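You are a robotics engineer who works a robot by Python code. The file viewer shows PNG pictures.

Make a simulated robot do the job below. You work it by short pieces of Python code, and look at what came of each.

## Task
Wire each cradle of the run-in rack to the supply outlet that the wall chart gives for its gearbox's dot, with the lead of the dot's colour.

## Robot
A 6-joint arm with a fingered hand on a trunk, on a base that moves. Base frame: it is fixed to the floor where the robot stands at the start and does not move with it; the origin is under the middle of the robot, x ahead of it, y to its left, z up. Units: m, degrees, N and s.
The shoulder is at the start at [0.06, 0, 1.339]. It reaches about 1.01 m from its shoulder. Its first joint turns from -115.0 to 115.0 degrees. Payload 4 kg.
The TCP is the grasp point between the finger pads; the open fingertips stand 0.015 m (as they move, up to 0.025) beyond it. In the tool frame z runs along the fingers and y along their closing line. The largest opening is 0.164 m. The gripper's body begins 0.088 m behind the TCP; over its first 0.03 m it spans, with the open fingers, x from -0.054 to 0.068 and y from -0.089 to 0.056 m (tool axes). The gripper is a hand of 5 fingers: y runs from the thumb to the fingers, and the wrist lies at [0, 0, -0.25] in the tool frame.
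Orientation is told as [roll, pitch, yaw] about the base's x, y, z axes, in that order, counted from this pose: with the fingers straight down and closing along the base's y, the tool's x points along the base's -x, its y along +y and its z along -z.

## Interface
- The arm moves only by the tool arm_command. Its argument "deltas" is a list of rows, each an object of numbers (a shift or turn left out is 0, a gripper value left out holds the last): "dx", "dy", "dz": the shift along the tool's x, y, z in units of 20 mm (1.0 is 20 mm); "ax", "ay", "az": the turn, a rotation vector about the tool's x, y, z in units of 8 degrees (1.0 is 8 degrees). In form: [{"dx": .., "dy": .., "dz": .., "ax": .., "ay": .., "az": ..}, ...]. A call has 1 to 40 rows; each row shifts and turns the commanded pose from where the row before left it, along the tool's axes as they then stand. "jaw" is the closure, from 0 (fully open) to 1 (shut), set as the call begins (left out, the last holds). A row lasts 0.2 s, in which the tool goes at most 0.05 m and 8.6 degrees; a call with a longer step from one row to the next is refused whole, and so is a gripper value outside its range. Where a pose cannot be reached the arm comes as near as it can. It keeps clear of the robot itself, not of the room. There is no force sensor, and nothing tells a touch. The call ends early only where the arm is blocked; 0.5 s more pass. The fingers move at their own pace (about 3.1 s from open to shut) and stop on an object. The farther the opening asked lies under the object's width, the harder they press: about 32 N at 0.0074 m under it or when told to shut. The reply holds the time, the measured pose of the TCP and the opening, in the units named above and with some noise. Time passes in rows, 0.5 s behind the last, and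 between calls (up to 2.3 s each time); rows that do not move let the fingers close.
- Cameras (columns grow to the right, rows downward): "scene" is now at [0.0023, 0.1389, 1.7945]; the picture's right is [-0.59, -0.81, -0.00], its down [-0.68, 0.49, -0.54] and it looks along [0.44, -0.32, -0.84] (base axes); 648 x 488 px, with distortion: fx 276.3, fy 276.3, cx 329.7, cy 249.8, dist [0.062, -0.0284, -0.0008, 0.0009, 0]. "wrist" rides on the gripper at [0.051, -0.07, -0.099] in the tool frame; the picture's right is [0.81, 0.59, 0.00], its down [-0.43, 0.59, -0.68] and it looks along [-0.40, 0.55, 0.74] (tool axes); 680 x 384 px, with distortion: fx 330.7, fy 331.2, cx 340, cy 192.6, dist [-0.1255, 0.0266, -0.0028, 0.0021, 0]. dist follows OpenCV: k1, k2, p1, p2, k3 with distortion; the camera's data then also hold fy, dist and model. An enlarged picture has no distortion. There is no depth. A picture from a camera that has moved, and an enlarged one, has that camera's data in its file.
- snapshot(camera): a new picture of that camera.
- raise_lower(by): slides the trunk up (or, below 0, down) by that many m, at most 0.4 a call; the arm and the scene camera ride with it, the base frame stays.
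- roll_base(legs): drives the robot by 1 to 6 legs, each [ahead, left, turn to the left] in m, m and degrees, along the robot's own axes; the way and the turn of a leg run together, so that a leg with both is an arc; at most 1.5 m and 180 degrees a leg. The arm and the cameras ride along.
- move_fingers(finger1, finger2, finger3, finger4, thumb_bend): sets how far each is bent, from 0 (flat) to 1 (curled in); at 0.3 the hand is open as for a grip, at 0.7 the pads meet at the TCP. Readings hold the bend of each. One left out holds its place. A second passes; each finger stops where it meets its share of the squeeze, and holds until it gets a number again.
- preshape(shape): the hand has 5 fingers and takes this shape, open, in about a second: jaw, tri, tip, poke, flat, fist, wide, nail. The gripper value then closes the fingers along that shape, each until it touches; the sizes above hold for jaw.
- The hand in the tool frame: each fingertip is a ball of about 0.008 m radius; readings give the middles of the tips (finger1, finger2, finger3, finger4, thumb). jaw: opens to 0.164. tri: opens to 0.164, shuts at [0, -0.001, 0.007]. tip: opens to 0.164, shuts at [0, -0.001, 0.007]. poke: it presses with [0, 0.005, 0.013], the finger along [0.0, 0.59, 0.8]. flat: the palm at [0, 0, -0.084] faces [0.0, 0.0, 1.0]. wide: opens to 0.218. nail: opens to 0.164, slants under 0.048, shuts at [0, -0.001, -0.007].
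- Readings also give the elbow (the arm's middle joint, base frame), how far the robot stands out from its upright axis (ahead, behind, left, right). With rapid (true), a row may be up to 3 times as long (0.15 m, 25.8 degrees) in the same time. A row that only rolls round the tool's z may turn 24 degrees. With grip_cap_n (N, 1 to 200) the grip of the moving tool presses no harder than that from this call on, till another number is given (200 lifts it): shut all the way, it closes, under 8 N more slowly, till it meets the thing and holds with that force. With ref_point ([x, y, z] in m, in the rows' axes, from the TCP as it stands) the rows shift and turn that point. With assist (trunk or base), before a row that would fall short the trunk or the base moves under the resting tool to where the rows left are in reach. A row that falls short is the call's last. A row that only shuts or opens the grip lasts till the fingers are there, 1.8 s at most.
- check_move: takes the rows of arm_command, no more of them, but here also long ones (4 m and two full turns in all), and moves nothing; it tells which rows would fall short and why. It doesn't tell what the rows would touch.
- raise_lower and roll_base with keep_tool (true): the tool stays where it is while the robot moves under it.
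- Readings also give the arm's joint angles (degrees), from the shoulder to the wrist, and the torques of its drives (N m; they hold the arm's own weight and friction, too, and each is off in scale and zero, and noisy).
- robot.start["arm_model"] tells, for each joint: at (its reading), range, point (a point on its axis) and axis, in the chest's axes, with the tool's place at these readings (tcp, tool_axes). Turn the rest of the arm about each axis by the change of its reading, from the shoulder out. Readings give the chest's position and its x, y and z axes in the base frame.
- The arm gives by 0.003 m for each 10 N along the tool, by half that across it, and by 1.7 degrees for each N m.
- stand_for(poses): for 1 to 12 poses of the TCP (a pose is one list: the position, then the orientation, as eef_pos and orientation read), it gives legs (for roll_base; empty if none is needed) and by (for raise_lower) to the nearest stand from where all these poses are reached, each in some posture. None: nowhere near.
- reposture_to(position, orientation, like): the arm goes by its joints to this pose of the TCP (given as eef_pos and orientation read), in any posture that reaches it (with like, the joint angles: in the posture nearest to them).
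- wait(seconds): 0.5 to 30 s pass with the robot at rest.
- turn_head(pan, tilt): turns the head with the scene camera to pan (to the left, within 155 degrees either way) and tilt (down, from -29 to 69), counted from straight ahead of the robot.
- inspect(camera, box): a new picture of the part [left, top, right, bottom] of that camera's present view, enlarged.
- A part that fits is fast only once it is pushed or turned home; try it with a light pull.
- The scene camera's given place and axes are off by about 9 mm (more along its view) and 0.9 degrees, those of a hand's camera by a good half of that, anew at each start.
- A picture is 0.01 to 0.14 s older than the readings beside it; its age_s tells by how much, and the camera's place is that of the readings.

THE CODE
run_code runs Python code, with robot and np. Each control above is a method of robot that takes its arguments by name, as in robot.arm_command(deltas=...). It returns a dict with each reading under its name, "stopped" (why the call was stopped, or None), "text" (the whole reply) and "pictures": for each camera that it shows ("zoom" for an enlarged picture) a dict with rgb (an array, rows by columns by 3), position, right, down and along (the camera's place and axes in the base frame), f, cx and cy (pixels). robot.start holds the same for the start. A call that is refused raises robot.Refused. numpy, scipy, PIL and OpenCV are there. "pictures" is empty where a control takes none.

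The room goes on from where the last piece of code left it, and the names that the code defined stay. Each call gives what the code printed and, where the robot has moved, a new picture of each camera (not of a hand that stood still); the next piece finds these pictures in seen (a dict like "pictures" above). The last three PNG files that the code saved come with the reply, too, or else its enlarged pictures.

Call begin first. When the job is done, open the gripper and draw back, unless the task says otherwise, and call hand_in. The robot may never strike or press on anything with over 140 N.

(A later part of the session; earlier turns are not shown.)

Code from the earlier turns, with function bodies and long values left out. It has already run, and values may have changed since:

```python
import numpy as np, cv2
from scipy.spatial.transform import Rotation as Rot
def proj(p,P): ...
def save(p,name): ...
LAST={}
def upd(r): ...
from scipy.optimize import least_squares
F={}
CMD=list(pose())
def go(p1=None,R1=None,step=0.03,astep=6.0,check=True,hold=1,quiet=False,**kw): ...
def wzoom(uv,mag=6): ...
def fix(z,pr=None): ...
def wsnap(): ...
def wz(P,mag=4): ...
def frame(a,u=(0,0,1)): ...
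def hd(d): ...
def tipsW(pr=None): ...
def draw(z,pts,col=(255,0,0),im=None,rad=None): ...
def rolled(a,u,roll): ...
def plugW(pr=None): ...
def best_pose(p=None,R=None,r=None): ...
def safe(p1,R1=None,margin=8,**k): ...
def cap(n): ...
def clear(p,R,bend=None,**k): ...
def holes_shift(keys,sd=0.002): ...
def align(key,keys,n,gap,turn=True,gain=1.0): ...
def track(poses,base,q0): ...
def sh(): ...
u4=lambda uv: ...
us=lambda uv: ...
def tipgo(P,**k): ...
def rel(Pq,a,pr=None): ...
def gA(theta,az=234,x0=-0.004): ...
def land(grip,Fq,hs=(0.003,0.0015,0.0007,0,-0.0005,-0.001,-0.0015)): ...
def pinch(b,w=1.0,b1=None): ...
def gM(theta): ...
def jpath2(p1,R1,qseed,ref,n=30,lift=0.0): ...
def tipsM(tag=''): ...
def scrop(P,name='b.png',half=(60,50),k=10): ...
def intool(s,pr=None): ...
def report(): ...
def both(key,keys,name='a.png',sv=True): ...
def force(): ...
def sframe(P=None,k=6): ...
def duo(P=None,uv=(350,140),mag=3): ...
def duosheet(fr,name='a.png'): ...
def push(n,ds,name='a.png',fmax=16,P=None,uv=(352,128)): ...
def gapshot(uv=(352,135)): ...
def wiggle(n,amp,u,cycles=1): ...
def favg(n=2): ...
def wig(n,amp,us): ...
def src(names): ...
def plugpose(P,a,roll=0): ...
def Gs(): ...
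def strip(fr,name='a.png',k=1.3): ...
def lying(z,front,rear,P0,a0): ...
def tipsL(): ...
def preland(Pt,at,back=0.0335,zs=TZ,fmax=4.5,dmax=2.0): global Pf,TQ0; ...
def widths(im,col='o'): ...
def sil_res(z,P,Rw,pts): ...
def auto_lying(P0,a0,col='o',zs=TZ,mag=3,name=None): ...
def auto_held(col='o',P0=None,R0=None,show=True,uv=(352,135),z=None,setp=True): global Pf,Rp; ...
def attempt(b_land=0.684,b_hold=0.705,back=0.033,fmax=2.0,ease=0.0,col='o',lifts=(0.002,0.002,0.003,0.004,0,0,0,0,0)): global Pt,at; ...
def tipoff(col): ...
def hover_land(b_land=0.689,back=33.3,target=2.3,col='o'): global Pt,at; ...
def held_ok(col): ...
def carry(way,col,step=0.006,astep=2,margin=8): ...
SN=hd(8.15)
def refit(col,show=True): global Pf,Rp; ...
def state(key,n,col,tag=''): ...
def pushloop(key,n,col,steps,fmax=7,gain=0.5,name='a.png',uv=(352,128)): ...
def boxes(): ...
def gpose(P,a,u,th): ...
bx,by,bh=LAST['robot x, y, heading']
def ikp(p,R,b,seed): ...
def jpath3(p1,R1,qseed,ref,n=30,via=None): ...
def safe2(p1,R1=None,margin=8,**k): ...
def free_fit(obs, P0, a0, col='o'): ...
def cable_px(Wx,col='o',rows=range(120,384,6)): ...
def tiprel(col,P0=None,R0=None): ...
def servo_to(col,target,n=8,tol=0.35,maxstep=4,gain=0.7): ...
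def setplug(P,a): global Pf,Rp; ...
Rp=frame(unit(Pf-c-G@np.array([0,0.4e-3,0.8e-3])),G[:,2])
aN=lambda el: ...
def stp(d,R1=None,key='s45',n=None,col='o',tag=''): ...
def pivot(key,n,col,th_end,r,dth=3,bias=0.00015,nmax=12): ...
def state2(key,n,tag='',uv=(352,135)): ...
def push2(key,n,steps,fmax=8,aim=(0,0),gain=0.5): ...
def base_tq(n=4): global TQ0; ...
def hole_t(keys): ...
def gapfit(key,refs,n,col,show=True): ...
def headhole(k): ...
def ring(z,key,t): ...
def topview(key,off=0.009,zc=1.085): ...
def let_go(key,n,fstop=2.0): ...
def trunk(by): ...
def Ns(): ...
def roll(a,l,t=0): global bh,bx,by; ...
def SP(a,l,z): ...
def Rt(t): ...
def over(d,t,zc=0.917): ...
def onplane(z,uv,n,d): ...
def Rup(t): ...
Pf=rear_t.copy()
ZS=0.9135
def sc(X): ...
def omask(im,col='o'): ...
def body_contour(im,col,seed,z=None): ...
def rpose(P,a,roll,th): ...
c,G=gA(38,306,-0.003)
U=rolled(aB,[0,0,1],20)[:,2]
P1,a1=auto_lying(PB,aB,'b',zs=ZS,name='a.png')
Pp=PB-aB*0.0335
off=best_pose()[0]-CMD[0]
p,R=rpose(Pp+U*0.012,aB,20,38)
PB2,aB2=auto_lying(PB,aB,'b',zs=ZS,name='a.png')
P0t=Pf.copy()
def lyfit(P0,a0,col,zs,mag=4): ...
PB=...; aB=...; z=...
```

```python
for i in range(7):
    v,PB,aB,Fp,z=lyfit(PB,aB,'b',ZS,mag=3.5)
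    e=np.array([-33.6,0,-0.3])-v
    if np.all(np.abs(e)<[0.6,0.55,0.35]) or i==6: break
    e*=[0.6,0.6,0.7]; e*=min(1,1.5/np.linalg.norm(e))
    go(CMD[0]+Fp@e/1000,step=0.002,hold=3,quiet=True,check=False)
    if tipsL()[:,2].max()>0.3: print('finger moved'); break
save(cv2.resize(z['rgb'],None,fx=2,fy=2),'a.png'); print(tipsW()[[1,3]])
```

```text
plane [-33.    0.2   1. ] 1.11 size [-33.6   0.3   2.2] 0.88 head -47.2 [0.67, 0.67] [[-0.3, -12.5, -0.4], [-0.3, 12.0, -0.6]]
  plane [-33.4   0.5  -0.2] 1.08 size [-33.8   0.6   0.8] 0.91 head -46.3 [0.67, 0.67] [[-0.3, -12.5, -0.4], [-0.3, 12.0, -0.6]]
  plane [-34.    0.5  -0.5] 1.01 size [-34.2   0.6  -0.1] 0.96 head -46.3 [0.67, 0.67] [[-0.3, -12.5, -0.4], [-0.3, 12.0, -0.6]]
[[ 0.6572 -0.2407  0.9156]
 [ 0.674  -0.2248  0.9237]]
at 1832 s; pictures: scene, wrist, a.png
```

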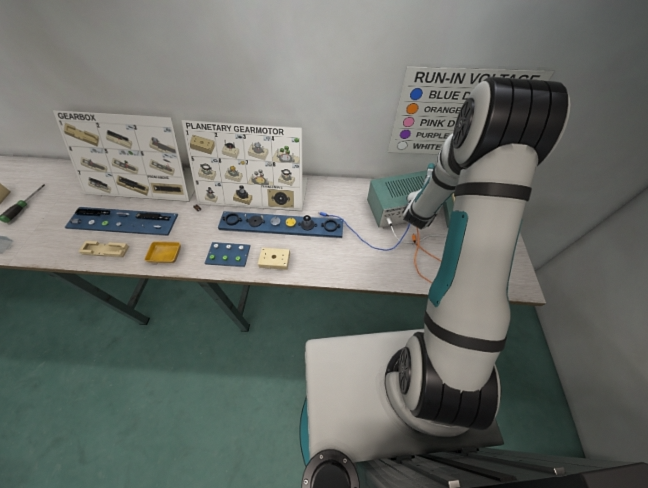

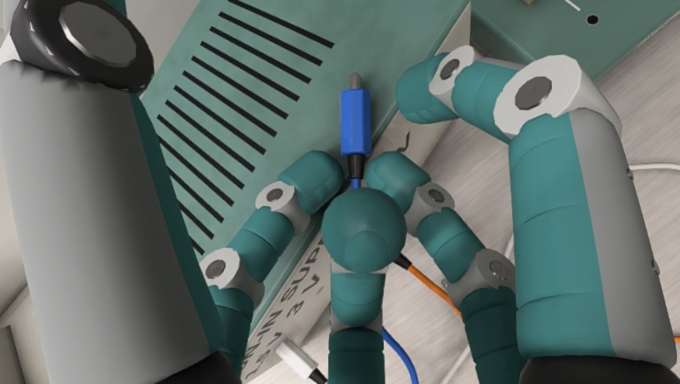

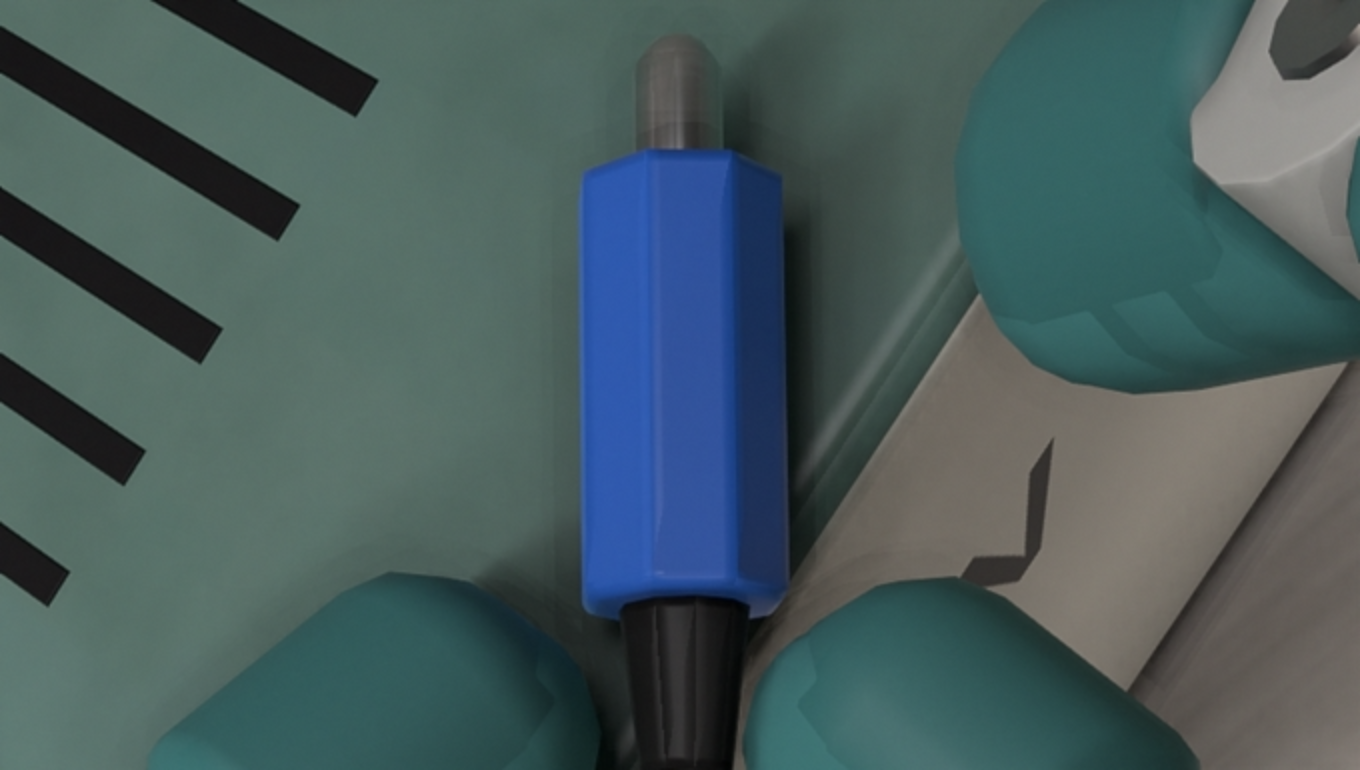

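```python
go(CMD[0]+Fp@np.array([0.4,-0.45,0])/1000,step=0.002,hold=3,quiet=True,check=False)
v,PB,aB,Fp,z=lyfit(PB,aB,'b',ZS,mag=3.5)
setplug(PB,aB); fr=[]
z_,P_,R_=auto_held('b',Pf,Rp,setp=False); fr.append(z_['crop'])
cap(12); pinch(0.708,0)
for i in range(3):
    z_,P_,R_=auto_held('b',Pf,Rp); fr.append(z_['crop']); print(tipsL().round(1).tolist()); go(hold=1,quiet=True,check=False)
strip(fr,k=1.1)
```

```text
plane [-33.9   0.5  -0.3] 0.93 size [-34.    0.5  -0.1] 0.91 head -45.2 [0.67, 0.67] [[-0.3, -12.5, -0.4], [-0.3, 12.0, -0.6]]
  held: front [33.9  0.1  0.3] theta 43.1 yaw 1.5 tips [[-34.5, -11.6, 2.3], [-33.8, 12.9, 2.1]] bend [0.67, 0.67] rms 0.74
  held: front [36.3  0.4 -2.3] theta 41.7 yaw 0.4 tips [[-35.1, -9.7, 4.5], [-35.3, 9.8, 3.7]] bend [0.68, 0.69] rms 0.66
[[1.1, -9.6, -0.1], [0.8, 9.9, -0.9]]
  held: front [35.3  0.4  0.2] theta 47.8 yaw 1.4 tips [[-34.9, -9.5, 4.6], [-34.9, 9.6, 5.8]] bend [0.68, 0.69] rms 0.79
[[0.4, -9.9, -1.1], [-0.2, 9.1, 0.0]]
  held: front [35.3  0.4  0.2] theta 47.7 yaw 1.5 tips [[-34.9, -9.4, 4.6], [-34.9, 9.6, 5.7]] bend [0.68, 0.69] rms 0.73
[[0.4, -9.9, -1.1], [-0.2, 9.1, 0.0]]
at 1836 s; pictures: scene, wrist, a.png
```

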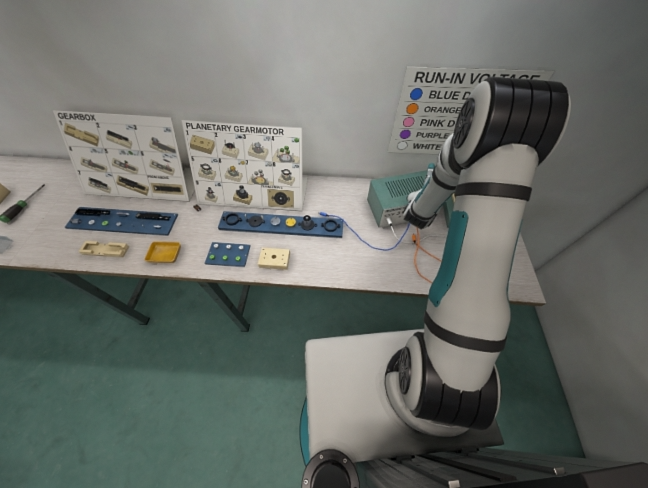

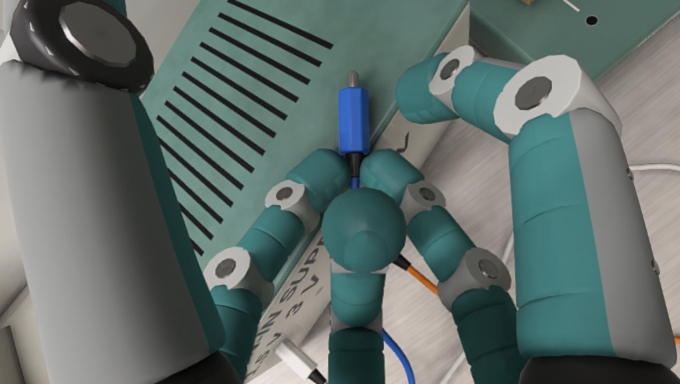

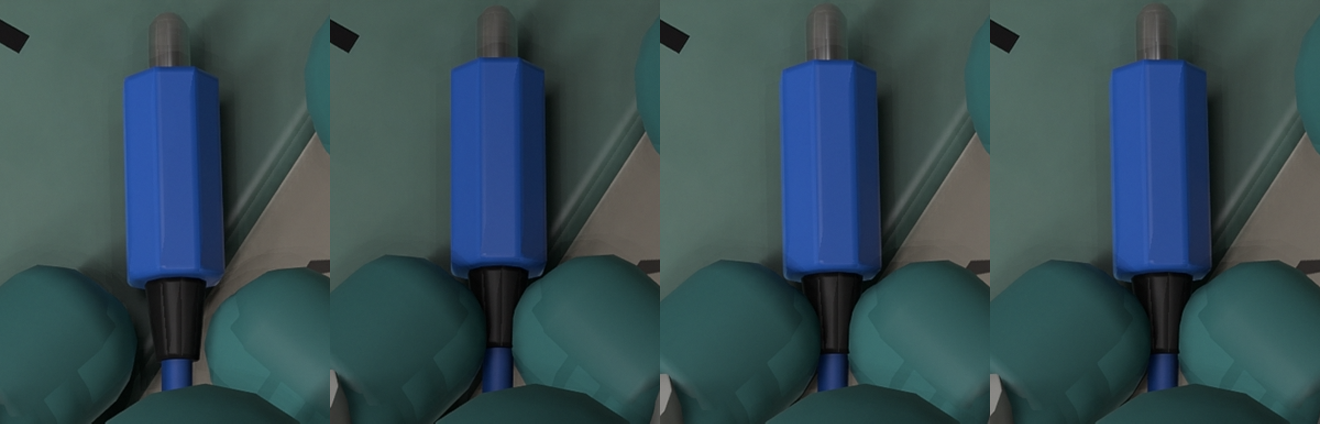

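```python
fr=[]
for dz in (0.002,0.003,0.005):
    go(CMD[0]+[0,0,dz],step=0.001,hold=2,quiet=True,check=False)
    z_,P_,R_=auto_held('b',Pf,Rp); fr.append(z_['crop']); print(tipsL().round(1).tolist())
upd(robot.wait(seconds=3)); z_,P_,R_=auto_held('b',Pf,Rp); fr.append(z_['crop']); print(tipsL().round(1).tolist())
strip(fr,k=1.1)
```

```text
held: front [35.6  0.2 -2.7] theta 44.5 yaw 1.3 tips [[-35.1, -9.3, 5.6], [-35.1, 9.7, 6.8]] bend [0.68, 0.69] rms 0.82
[[0.4, -9.9, -1.1], [-0.2, 9.1, 0.0]]
  held: front [35.7  0.2 -2.7] theta 44.9 yaw 1.2 tips [[-35.1, -9.4, 5.8], [-35.2, 9.7, 7.0]] bend [0.68, 0.69] rms 0.82
[[0.4, -9.9, -1.1], [-0.2, 9.1, 0.0]]
  held: front [35.7  0.2 -3. ] theta 43.8 yaw 1.2 tips [[-35.2, -9.3, 5.5], [-35.3, 9.7, 6.6]] bend [0.68, 0.69] rms 0.77
[[0.4, -9.9, -1.1], [-0.2, 9.1, 0.0]]
  held: front [35.7  0.1 -3. ] theta 43.8 yaw 1.2 tips [[-35.2, -9.3, 5.5], [-35.3, 9.7, 6.6]] bend [0.68, 0.69] rms 0.82
[[0.4, -9.9, -1.1], [-0.2, 9.1, 0.0]]
at 1843 s; pictures: scene, wrist, a.png
```

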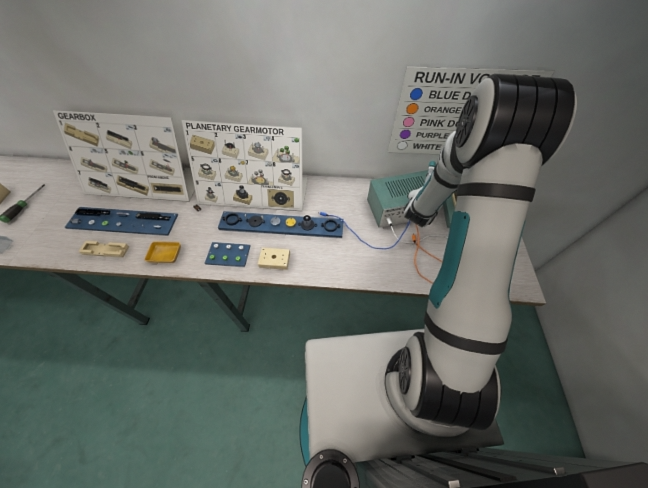

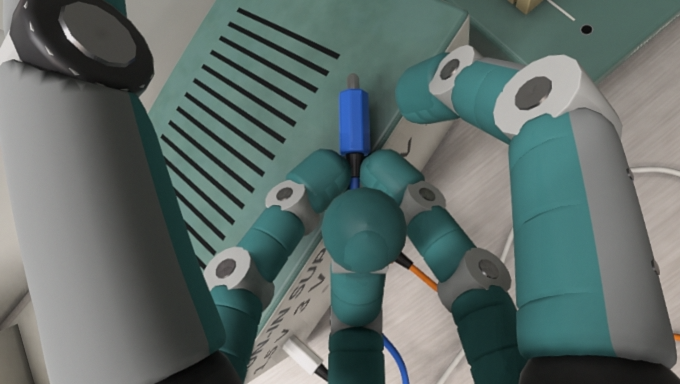

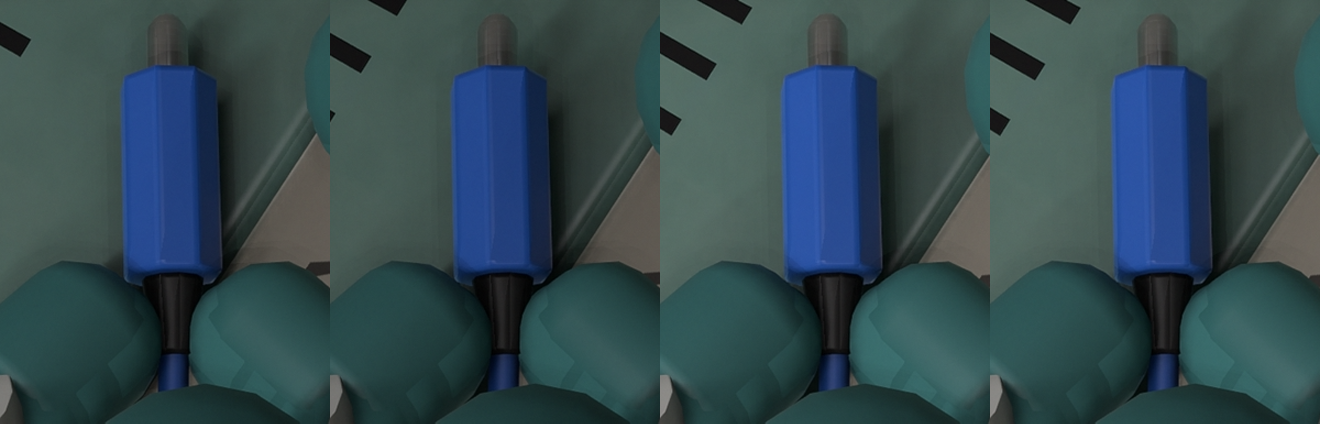

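```python
def held2(col,off=0.3,show=True,z=None,uv=(352,135),setp=True,name=None):
    global Pf,Rp
    z=intool(fix(wzoom(uv,3))) if z is None else z
    T=np.array(LAST['fingertips'])[[1,3]].mean(0); R0=frame(Rp[:,0],G[:,2])
    pts,ce=body_contour(z['rgb'],col,proj(z,Pf-R0[:,0]*0.013)); best=None
    def mk(x):
        R_=R0@Rot.from_rotvec([0,x[2],x[3]]).as_matrix(); return T+R_@np.array([x[0],x[1],-off])/1000,R_@Rot.from_rotvec([x[4],0,0]).as_matrix()
    for r0 in (0,0.26,0.52):
        s=least_squares(lambda x:sil_res(z,*mk(x),pts)+x[5],[34.5,0,0,0,r0,0.2],x_scale=[1,1,.05,.05,.1,.3],loss='soft_l1')
        if best is None or s.cost<best.cost: best=s
    P,Rw=mk(best.x); a=Rw[:,0]
    if show: print('  held2: front',((P-c)@G*1000).round(1),'theta',np.degrees(np.arccos(a[2])).round(1),'yaw',np.degrees(np.arcsin(a@G[:,1])).round(1),'x',best.x.round(2),'rms',np.sqrt(np.mean(best.fun**2)).round(2))
    if setp: Pf,Rp=P,frame(a,G[:,2])
    z['crop']=z['rgb'][:,190:490]
    if name:
        im=draw(z,[P+a*0.009,P-a*0.036,P+a*0.0065])
        for q in pts.astype(int): im[q[1],q[0]]=(0,255,0)
        save(cv2.resize(im,None,fx=2,fy=2),name)
    return z
for off in (0,2,4): held2('b',off,setp=False)
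held2('b',0.3,name='a.png')
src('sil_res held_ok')
z6=wzoom((354,160),6); save(cv2.resize(z6['rgb'],None,fx=2,fy=2),'b.png')
```

```text
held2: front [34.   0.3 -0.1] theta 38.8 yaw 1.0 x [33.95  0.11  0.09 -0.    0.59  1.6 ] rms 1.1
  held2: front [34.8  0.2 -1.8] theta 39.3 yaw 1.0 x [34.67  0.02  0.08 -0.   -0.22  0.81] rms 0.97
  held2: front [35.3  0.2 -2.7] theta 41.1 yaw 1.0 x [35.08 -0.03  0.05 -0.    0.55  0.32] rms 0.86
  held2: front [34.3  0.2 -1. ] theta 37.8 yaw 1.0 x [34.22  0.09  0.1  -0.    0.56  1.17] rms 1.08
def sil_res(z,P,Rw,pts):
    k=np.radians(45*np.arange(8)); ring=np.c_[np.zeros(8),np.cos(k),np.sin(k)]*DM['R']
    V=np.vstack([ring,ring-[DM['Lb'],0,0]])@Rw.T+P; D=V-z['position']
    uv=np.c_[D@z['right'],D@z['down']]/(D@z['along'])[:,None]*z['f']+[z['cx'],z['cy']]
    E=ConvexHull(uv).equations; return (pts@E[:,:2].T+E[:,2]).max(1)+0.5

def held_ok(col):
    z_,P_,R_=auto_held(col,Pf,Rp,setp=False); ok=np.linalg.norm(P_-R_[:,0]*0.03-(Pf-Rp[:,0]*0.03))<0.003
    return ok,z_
at 1843 s; pictures: a.png, b.png
```

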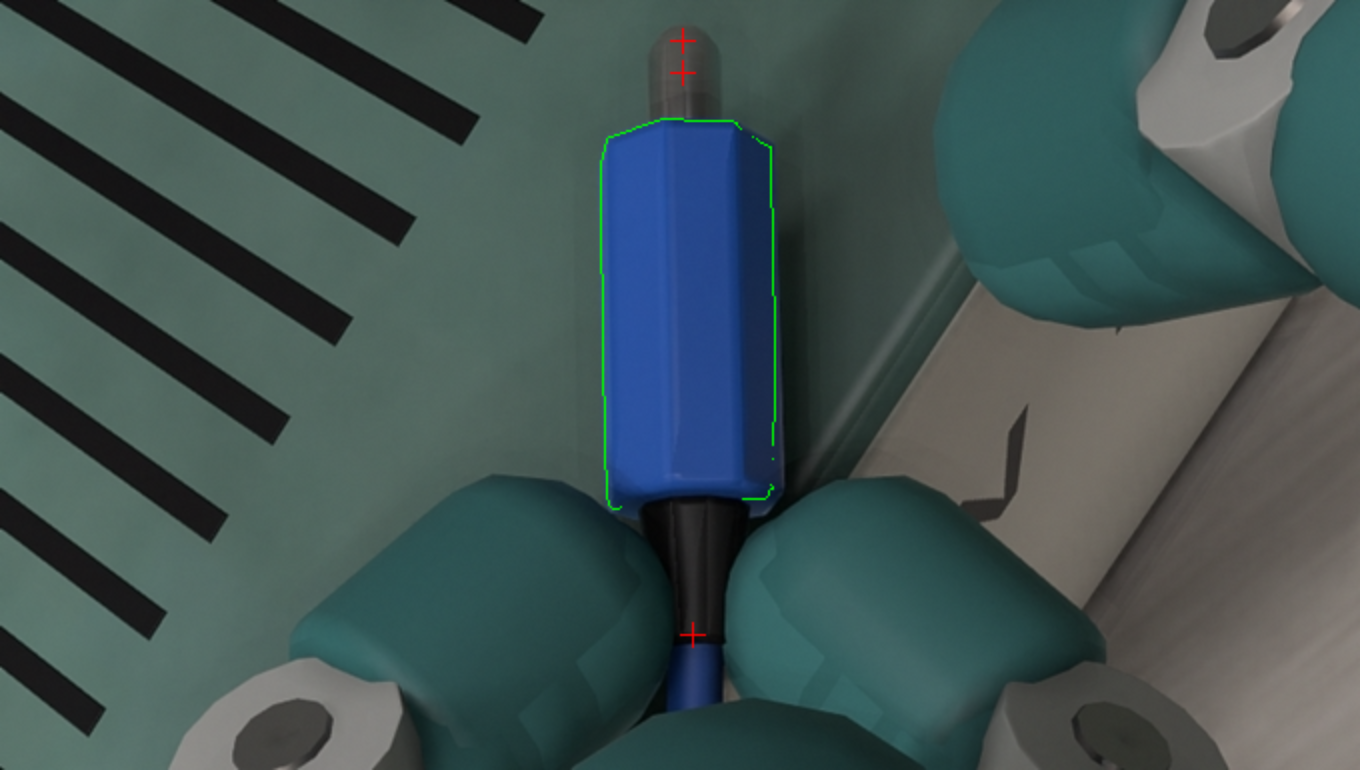

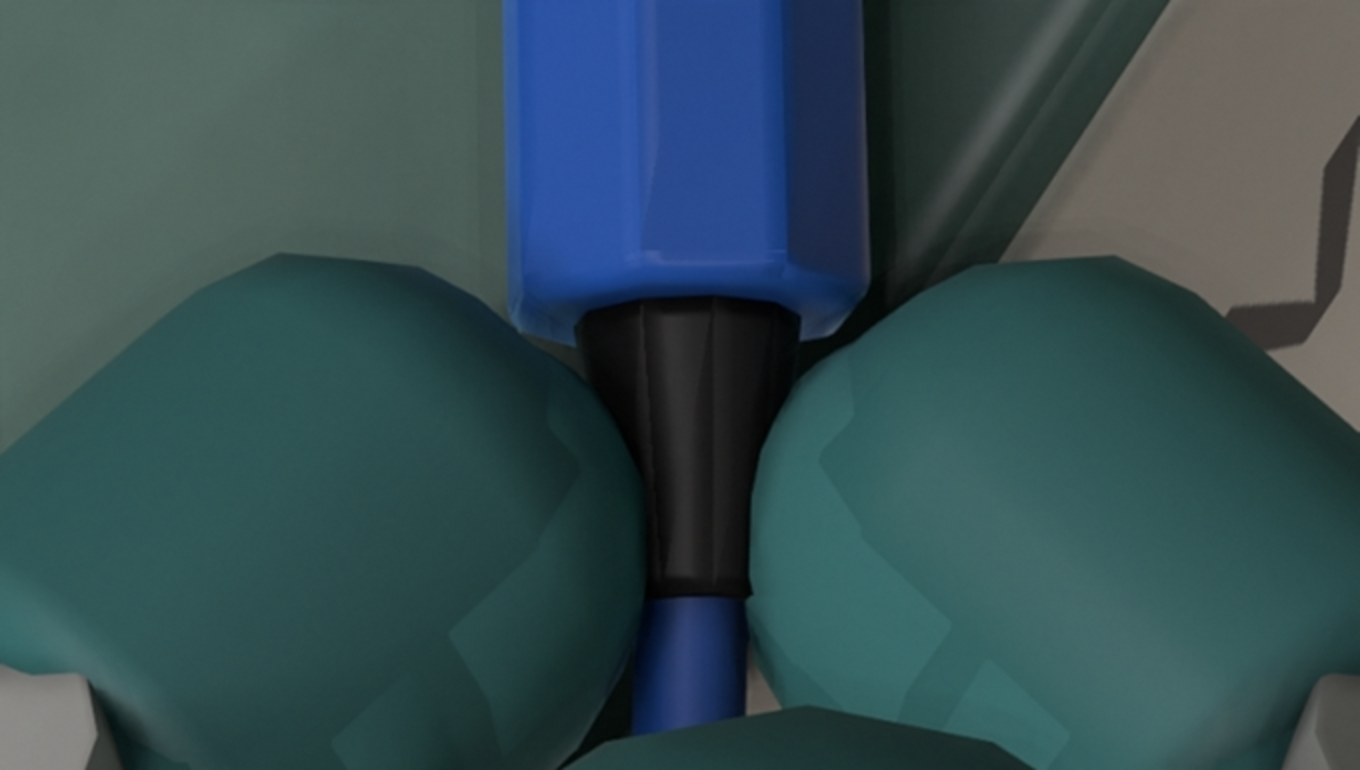

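```python
_om2=omask
def omask(im,col='o'):
    if col=='b':
        f=cv2.GaussianBlur(im,(3,3),0).astype(float); r=(f[...,2]-f[...,1])/(f[...,2]+12)
        return np.clip(0.5+(r-0.22)/0.35,0,1)
    return _om2(im,col)
for off in (0,1,2): held2('b',off,setp=False)
auto_held('b',Pf,Rp,setp=False)
held2('b',0.3,name='a.png')
```

```text
held2: front [34.   0.2 -0.6] theta 37.9 yaw 1.2 x [33.94 -0.12 -0.    0.    0.53  0.22] rms 0.48
  held2: front [34.3  0.1 -1.1] theta 38.7 yaw 1.2 x [34.21 -0.15 -0.02  0.    0.52 -0.08] rms 0.45
  held2: front [34.6  0.1 -1.7] theta 39.5 yaw 1.3 x [34.47 -0.21 -0.03  0.01  0.51 -0.46] rms 0.44
  held: front [34.2  0.2 -0.7] theta 40.0 yaw 1.3 tips [[-34.0, -9.4, 0.7], [-34.2, 9.7, 1.8]] bend [0.68, 0.69] rms 0.43
  held2: front [34.1  0.2 -0.8] theta 38.2 yaw 1.2 x [34.05 -0.12 -0.01  0.    0.53  0.2 ] rms 0.47
at 1843 s; pictures: a.png
```

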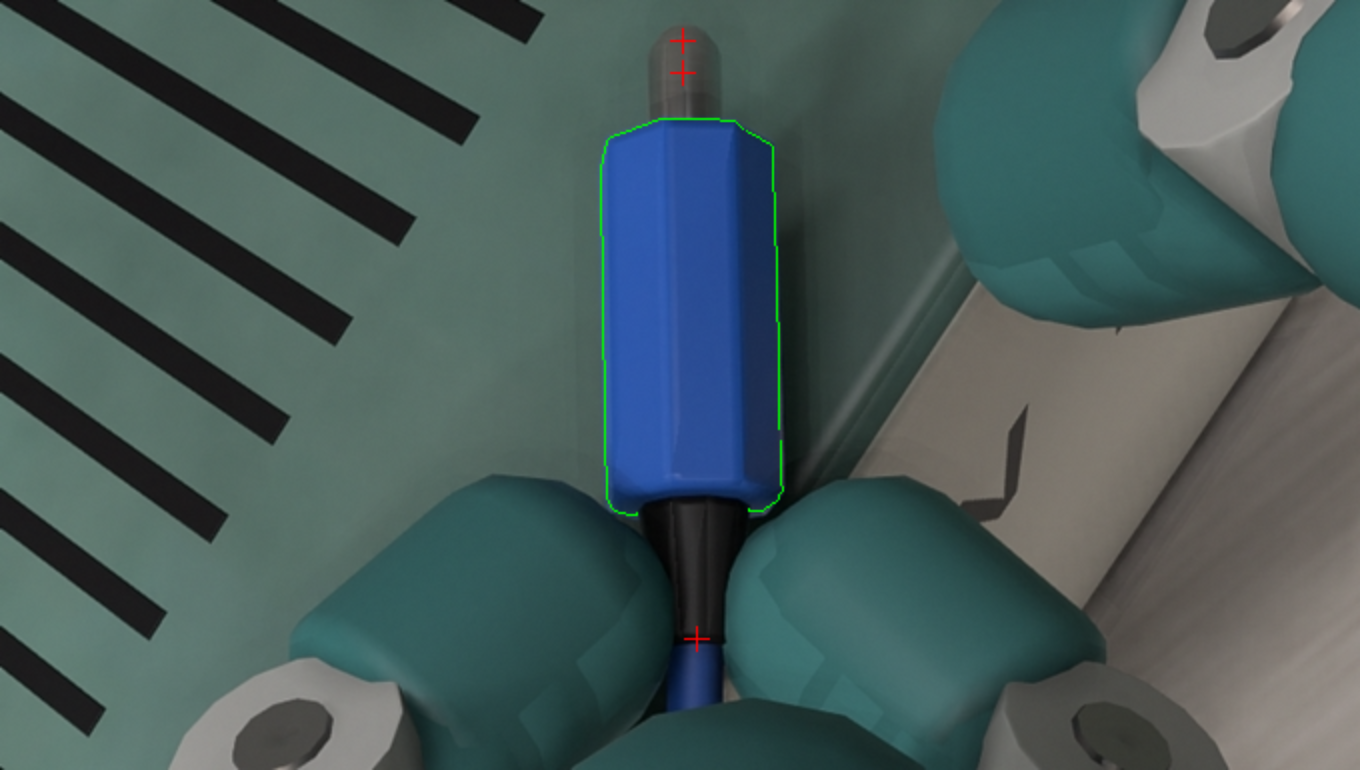

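```python
P,Rw=plugW(); print(P,Rw[:,0])
H6=F['s6']
way=[plugpose(P+[0,0,0.012],aB,10),plugpose(H6-SN*0.02+[0,0,0.088],hd(-35),0),plugpose(H6-SN*0.045+[0,0,0.07],hd(-18),0),plugpose(H6-SN*0.045+[0,0,0.03],hd(-3),0),plugpose(H6-SN*0.03+[0,0,0.0],SN,0)]
for w,t in zip(way,track(way,(bx,by,bh,0),LAST['joint angles'])): print(t,clear(*w,n=2))
ok=carry(way[:3],'b',step=0.005,astep=2)
```

```text
[ 0.6901 -0.2585  0.9282] [ 0.7028 -0.7113 -0.0024]
([12, 37, 0, 119, 41, -32, 137], 0.0) [(17.3, 'supply', 'f2.3.00'), (75.5, 'o_s', 'f2.3.00')]
([15, 33, 0, 127, 31, -34, 132], 0.0) [(38.9, 'supply', 'f4.3.00'), (74.9, 'o_s', 'f4.3.00')]
([27, 34, 0, 132, -10, -38, 147], 0.0) [(63.7, 'supply', 'f4.3.00'), (66.6, 'o_s', 'f4.3.00')]
([36, 42, 0, 126, -38, -42, 153], 0.0) [(43.1, 'o_s', 'f4.3.00'), (49.7, 'supply', 'th.3.00')]
([39, 49, 0, 117, -56, -43, 159], 0.0) [(21.4, 'supply', 'th.3.00'), (29.7, 'o_s', 'f4.3.00')]
Traceback (most recent call last):
  File "code285", line 5, in <module>
    ok=carry(way[:3],'b',step=0.005,astep=2)
  File "code212", line 8, in carry
    safe(*w,step=step,astep=astep,hold=1,margin=margin,quiet=True); ok,z_=held_ok(col); fr.append(z_['crop'])
    ~~~~^^^^^^^^^^^^^^^^^^^^^^^^^^^^^^^^^^^^^^^^^^^^^^^^^^^^^^^^^^
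  File "code49", line 11, in safe
    if m[0]<margin: raise RuntimeError(f'too close {m}')
                    ^^^^^^^^^^^^^^^^^^^^^^^^^^^^^^^^^^^^
RuntimeError: too close (7.5, 'supply', 'f2.3.00')
at 1843 s; pictures: none, as the robot has not moved
```

```python
ok=carry(way[:3],'b',step=0.005,astep=2,margin=6); print(LAST['joint angles'])
```

```text
held: front [34.3  0.1 -1. ] theta 39.0 yaw 1.2 tips [[-34.1, -9.3, 0.5], [-34.3, 9.7, 1.7]] bend [0.68, 0.69] rms 0.43
  held: front [35.1 -0.1 -2.5] theta 40.7 yaw 1.1 tips [[-34.8, -9.2, 3.0], [-35.0, 9.8, 4.1]] bend [0.68, 0.69] rms 0.56
HOLD CHANGED
[14.3, 32.7, 0.0, 127.3, 33.0, -33.0, 129.8]
at 1846 s; pictures: scene, wrist, a.png
```

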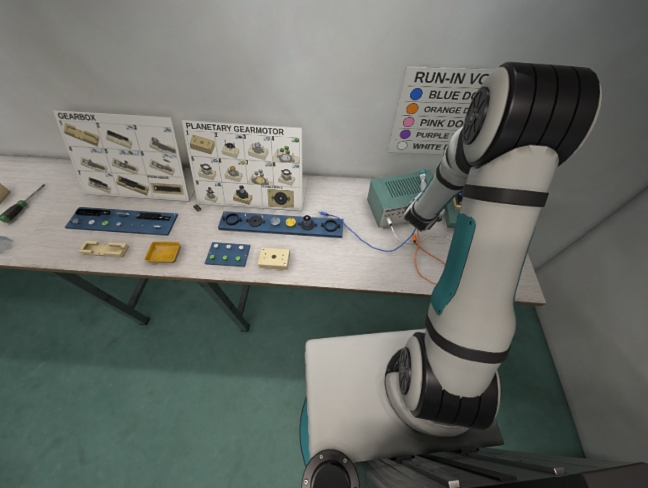

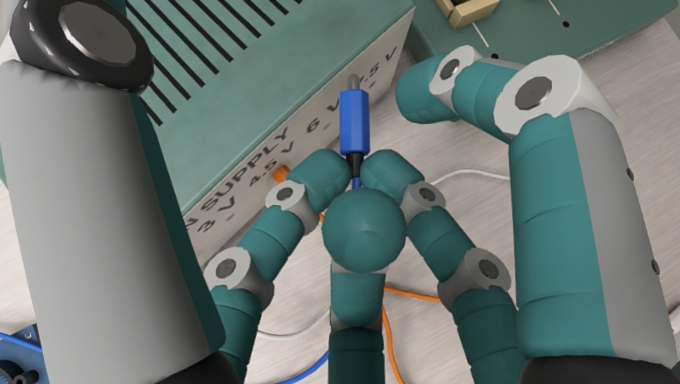

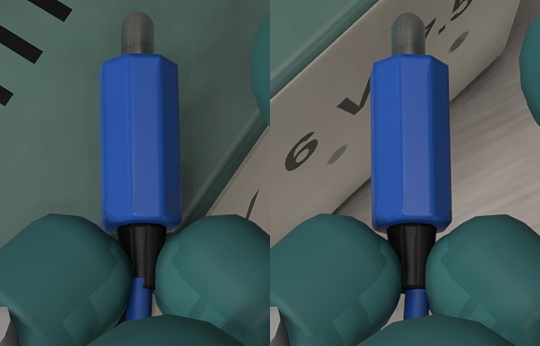

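```python
def carry2(way,col,step=0.005,astep=2,margin=8,sf=None):
    global fr
    fr=[]
    for w in way:
        (sf or safe)(*w,step=step,astep=astep,hold=1,margin=margin,quiet=True); P0=Pf.copy(); z_=held2(col); fr.append(z_['crop'])
        if np.linalg.norm(Pf-P0)>0.004: print('HOLD CHANGED'); break
    strip(fr,k=0.9)
carry2(way[2:],'b'); print(LAST['joint angles'],tipsL().round(1).tolist())
```

```text
held2: front [34.6 -0.3 -2.8] theta 35.1 yaw 0.5 x [34.55 -0.23  0.05 -0.01 -0.22  0.71] rms 0.68
  held2: front [34.5 -0.4 -3.7] theta 33.6 yaw 0.6 x [34.47 -0.31  0.03  0.   -0.24  0.82] rms 0.46
  held2: front [34.5 -0.6 -5. ] theta 31.4 yaw 0.1 x [34.69 -0.26  0.04 -0.01 -0.23  0.55] rms 0.59
[38.9, 48.6, 0.0, 117.6, -56.5, -42.2, 159.9] [[0.4, -9.9, -1.1], [-0.2, 9.1, -0.4]]
at 1853 s; pictures: scene, wrist, a.png
```

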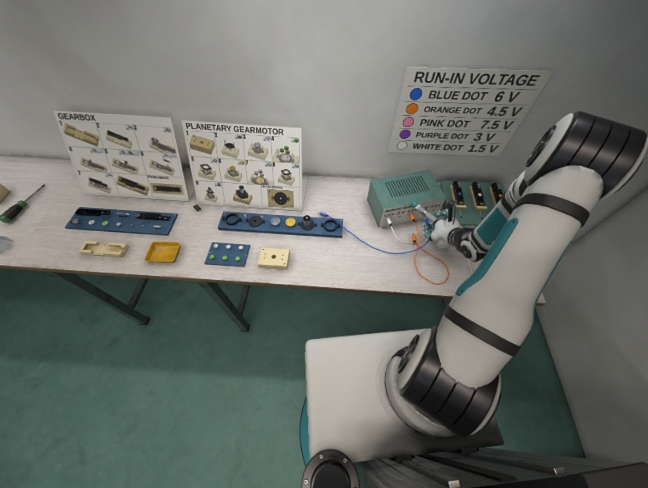

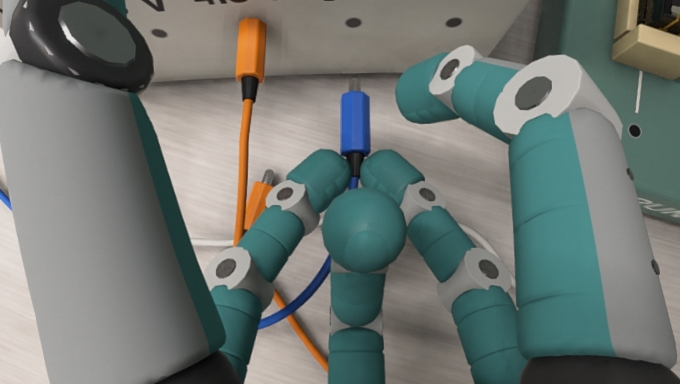

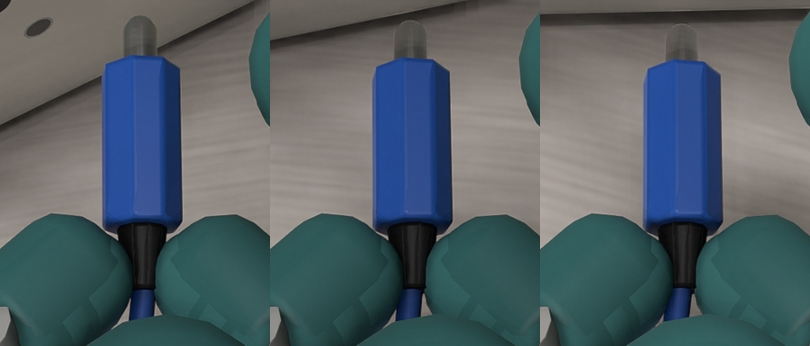

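```python
z_=held2('b')
for g in (0.02,0.015,0.007,0.0): print(g,clear(*plugpose(H6-SN*g,SN,0),n=3))
safe(*plugpose(H6-SN*0.018,SN,0),step=0.003,astep=1.5,hold=2,margin=4)
z_=held2('b')
KB=['s3','s6','s75']
align('s6',KB,SN,0.006,turn=False); z_=held2('b')
both('s6',KB); align('s6',KB,SN,None)
```

```text
held2: front [34.5 -0.6 -5.1] theta 31.3 yaw 0.1 x [34.71 -0.26  0.   -0.   -0.23  0.53] rms 0.54
0.02 [(23.9, 'o_s', 'f4.2.75'), (27.1, 'supply', 'th.3.00'), (45.3, 'bench', 'f2.3.00')]
0.015 [(20.7, 'o_s', 'f4.2.50'), (24.7, 'supply', 'th.3.00'), (45.3, 'bench', 'f2.3.00')]
0.007 [(15.8, 'o_s', 'f4.2.25'), (17.1, 'supply', 'f1.3.00'), (45.3, 'bench', 'f2.3.00')]
0.0 [(10.1, 'supply', 'f1.3.00'), (11.6, 'o_s', 'f4.2.00'), (45.3, 'bench', 'f2.3.00')]
t 1854.8 err mm [-2.7  2.4 -1. ] deg [ 0.42  1.15 -0.36] q [39.6, 52.2, 0.0, 116.3, -54.0, -50.3, 155.7] chest [0.0152, -0.0207, 1.1965]
  held2: front [34.4 -0.5 -5.4] theta 30.8 yaw 0.3 x [34.59 -0.32  0.01  0.   -0.22  0.56] rms 0.57
n 2 shift [-0.53  1.13 -0.42] res [-0.  -3.3  0.   2.9] sd [0.09 0.06 0.12]
angle 1.3 gap 10.94 lat [ 0.19 -1.31  2.8 ]
  held2: front [34.5 -0.6 -6. ] theta 29.9 yaw 0.1 x [34.84 -0.28  0.02 -0.    0.55  0.27] rms 0.54
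n 2 shift [-1.15  1.03 -0.36] res [ 0.  -3.2  0.   2.8] sd [0.09 0.06 0.12]
n 2 shift [-1.15  1.03 -0.36] res [ 0.  -3.2  0.   2.8] sd [0.09 0.06 0.12]
angle 2.2 gap 4.98 lat [ 0.   -0.02  0.92]
at 1856 s; pictures: scene, wrist, a.png
```

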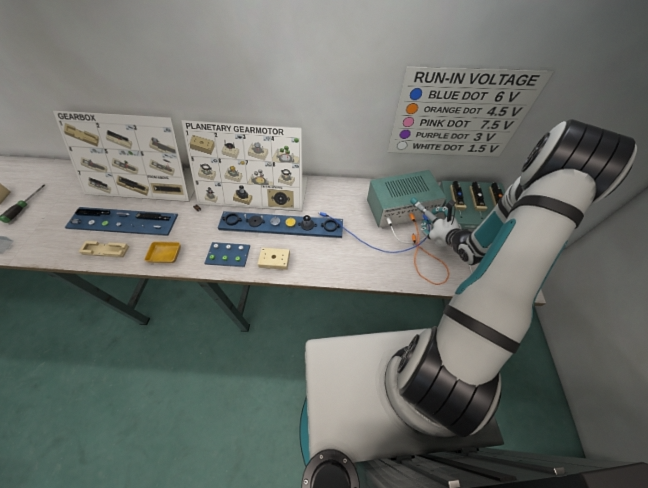

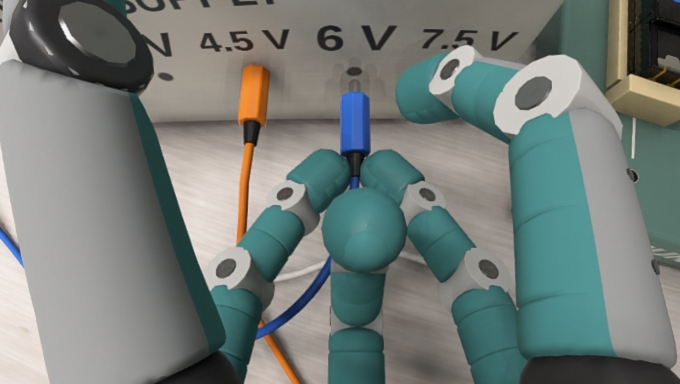

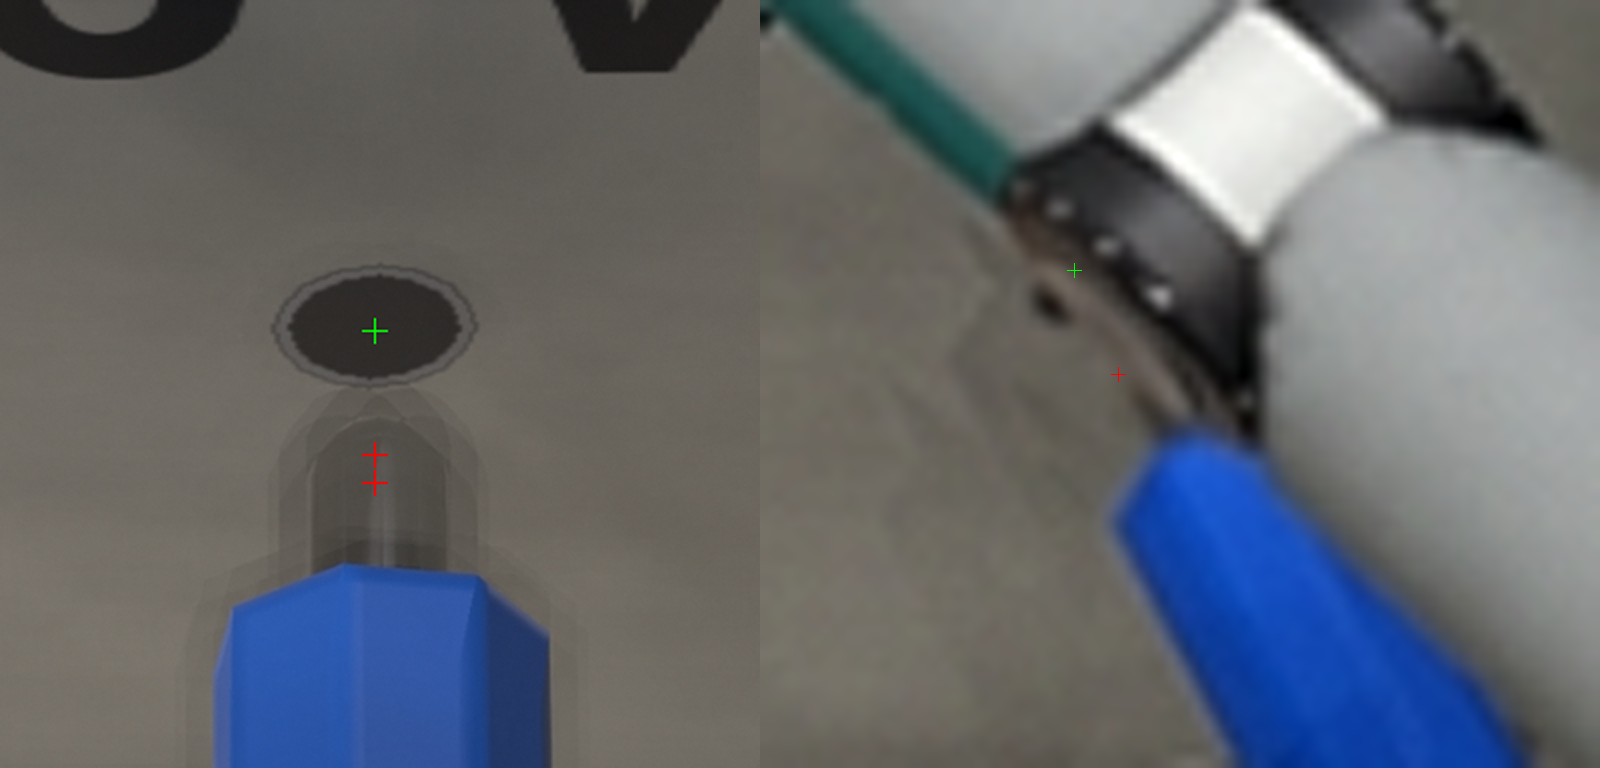

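```python
_refit0=refit
def refit(col,show=True): return held2(col,show=show)
held2('b'); align('s6',KB,SN,0.0015,turn=False); held2('b'); align('s6',KB,SN,0.0015,turn=False); held2('b')
HS=holes_shift(['s3','s6']); print(HS)
o=both('s6',KB,sv=False); save(o[:,:760],'b.png'); align('s6',KB,SN,None)
base_tq(3); fr=[]
for i in range(3):
    r=stp(SN*0.0012,key='s6',col='b',tag='in')
    if r[2]>3: break
strip(fr,k=1.3)
```

```text
held2: front [34.6 -0.6 -6. ] theta 29.9 yaw 0.1 x [34.85 -0.27  0.   -0.    0.54  0.27] rms 0.59
n 2 shift [-1.15  1.03 -0.36] res [ 0.  -3.2  0.   2.8] sd [0.09 0.06 0.12]
angle 2.3 gap 4.97 lat [ 0.   -0.02  0.94]
  held2: front [34.4 -0.6 -5.7] theta 30.3 yaw 0.1 x [34.69 -0.25 -0.01 -0.   -0.24  0.35] rms 0.5
n 1 shift [-1.12  1.17  0.21] res [ 0. -0.] sd [0.85 1.07 1.46]
angle 1.8 gap 1.63 lat [-0.01  0.07 -0.07]
  held2: front [34.4 -0.6 -5.6] theta 30.5 yaw 0.1 x [34.63 -0.26 -0.    0.    0.55  0.4 ] rms 0.49
n 1 shift [-1.04  0.94  0.09] res [ 0. -0.] sd [0.85 1.07 1.46]
[-0.001   0.0009  0.0001]
n 1 shift [-1.04  0.95  0.09] res [ 0. -0.] sd [0.85 1.07 1.46]
n 1 shift [-1.04  0.95  0.09] res [ 0. -0.] sd [0.85 1.07 1.46]
angle 1.6 gap 1.52 lat [ 0.01 -0.08  0.01]
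in gap 9.8 slide 0.2 tilt(l,u) [-0.2 -1.6] theta 30.5 tips [[-34.3, -9.3, -0.0], [-34.9, 9.8, 0.6]] F [ 0.3  0.3 -0.2]
in gap 8.7 slide -0.3 tilt(l,u) [-0.2 -1.9] theta 30.2 tips [[-34.3, -9.3, -0.0], [-35.0, 9.8, 0.6]] F [-0.   0.1  0.4]
in gap 8.0 slide -1.0 tilt(l,u) [-0.2 -2.4] theta 29.7 tips [[-34.5, -9.2, -0.0], [-35.1, 9.8, 0.6]] F [ 0.5 -0.4 -0.2]
at 1862 s; pictures: scene, wrist, b.png, a.png
```

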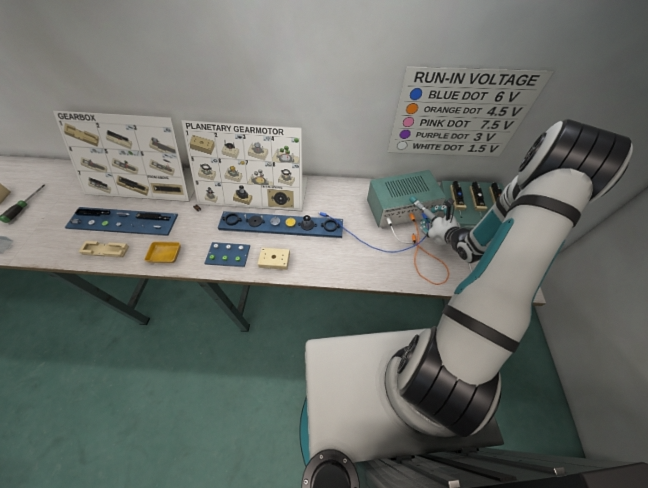

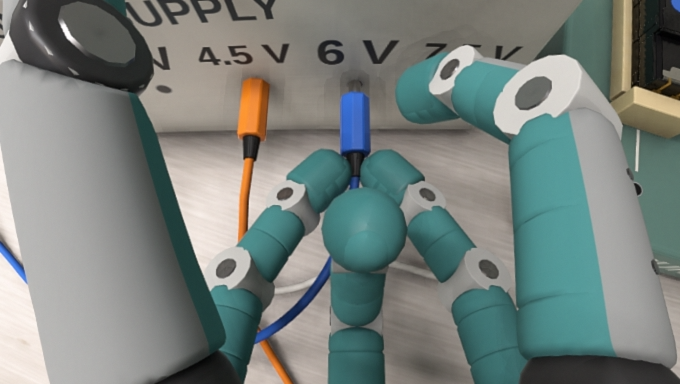

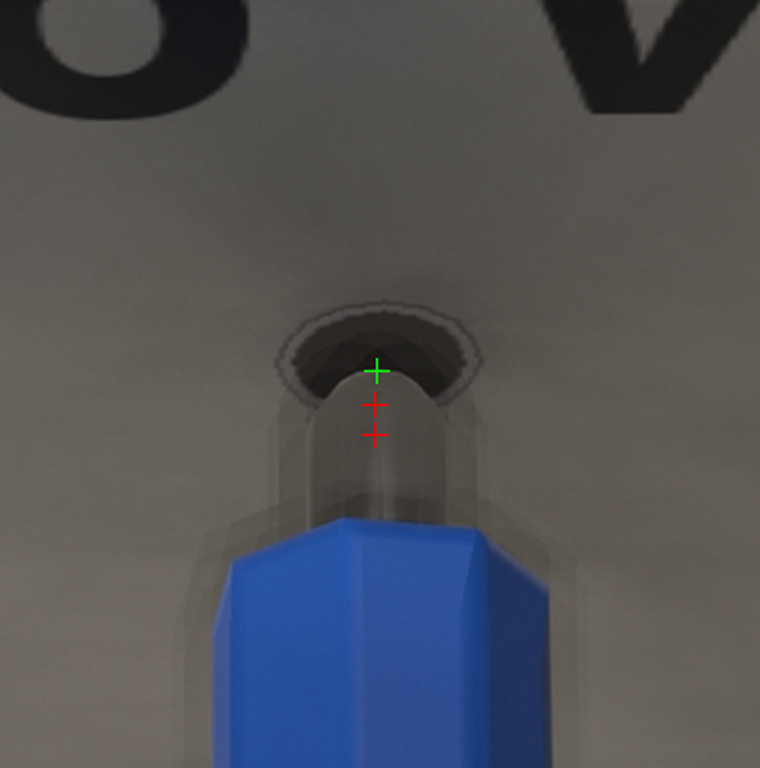

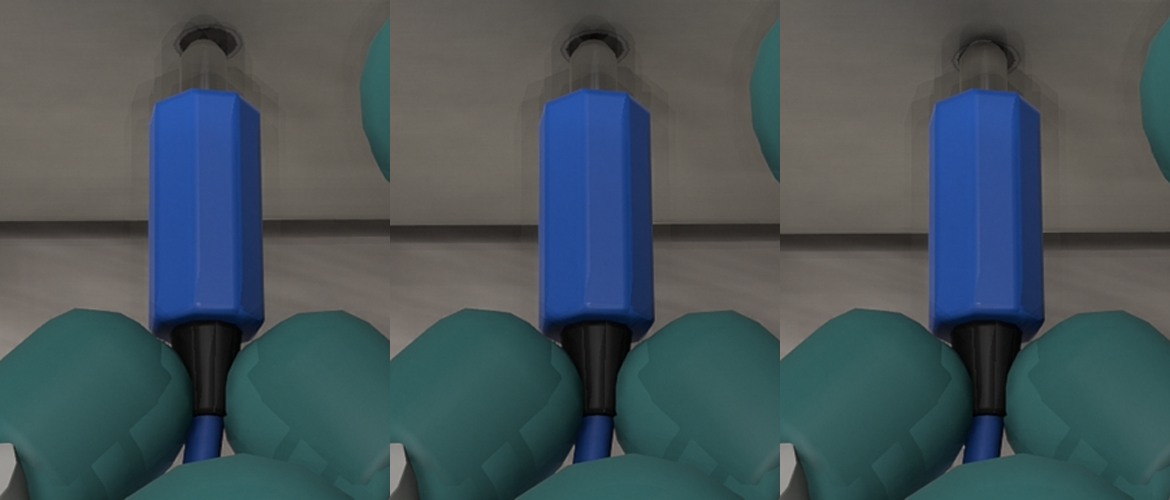

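```python
fr=[]
for i in range(3):
    r=stp(SN*0.001,key='s6',col='b',tag='in')
    if r[2]>2.5: break
strip(fr,k=1.3)
z=wz(F['s6']-SN*0.004,6); save(cv2.resize(z['rgb'],None,fx=2,fy=2),'b.png')
```

```text
in gap 8.1 slide -3.3 tilt(l,u) [-0.3 -5.1] theta 27.0 tips [[-34.1, -9.3, -0.2], [-34.0, 7.6, 0.8]] F [ 1.5 -0.4 -0.9]
in gap 7.9 slide -4.6 tilt(l,u) [-0.7 -6.5] theta 25.6 tips [[-35.0, -8.9, -0.5], [-34.4, 7.7, 1.1]] F [ 2.2 -0.2 -0.4]
in gap 6.9 slide -5.1 tilt(l,u) [ 0.2 -8.5] theta 23.6 tips [[-35.0, -8.9, -0.5], [-34.2, 7.7, 1.1]] F [ 3.2  0.3 -0. ]
at 1864 s; pictures: scene, wrist, a.png, b.png
```

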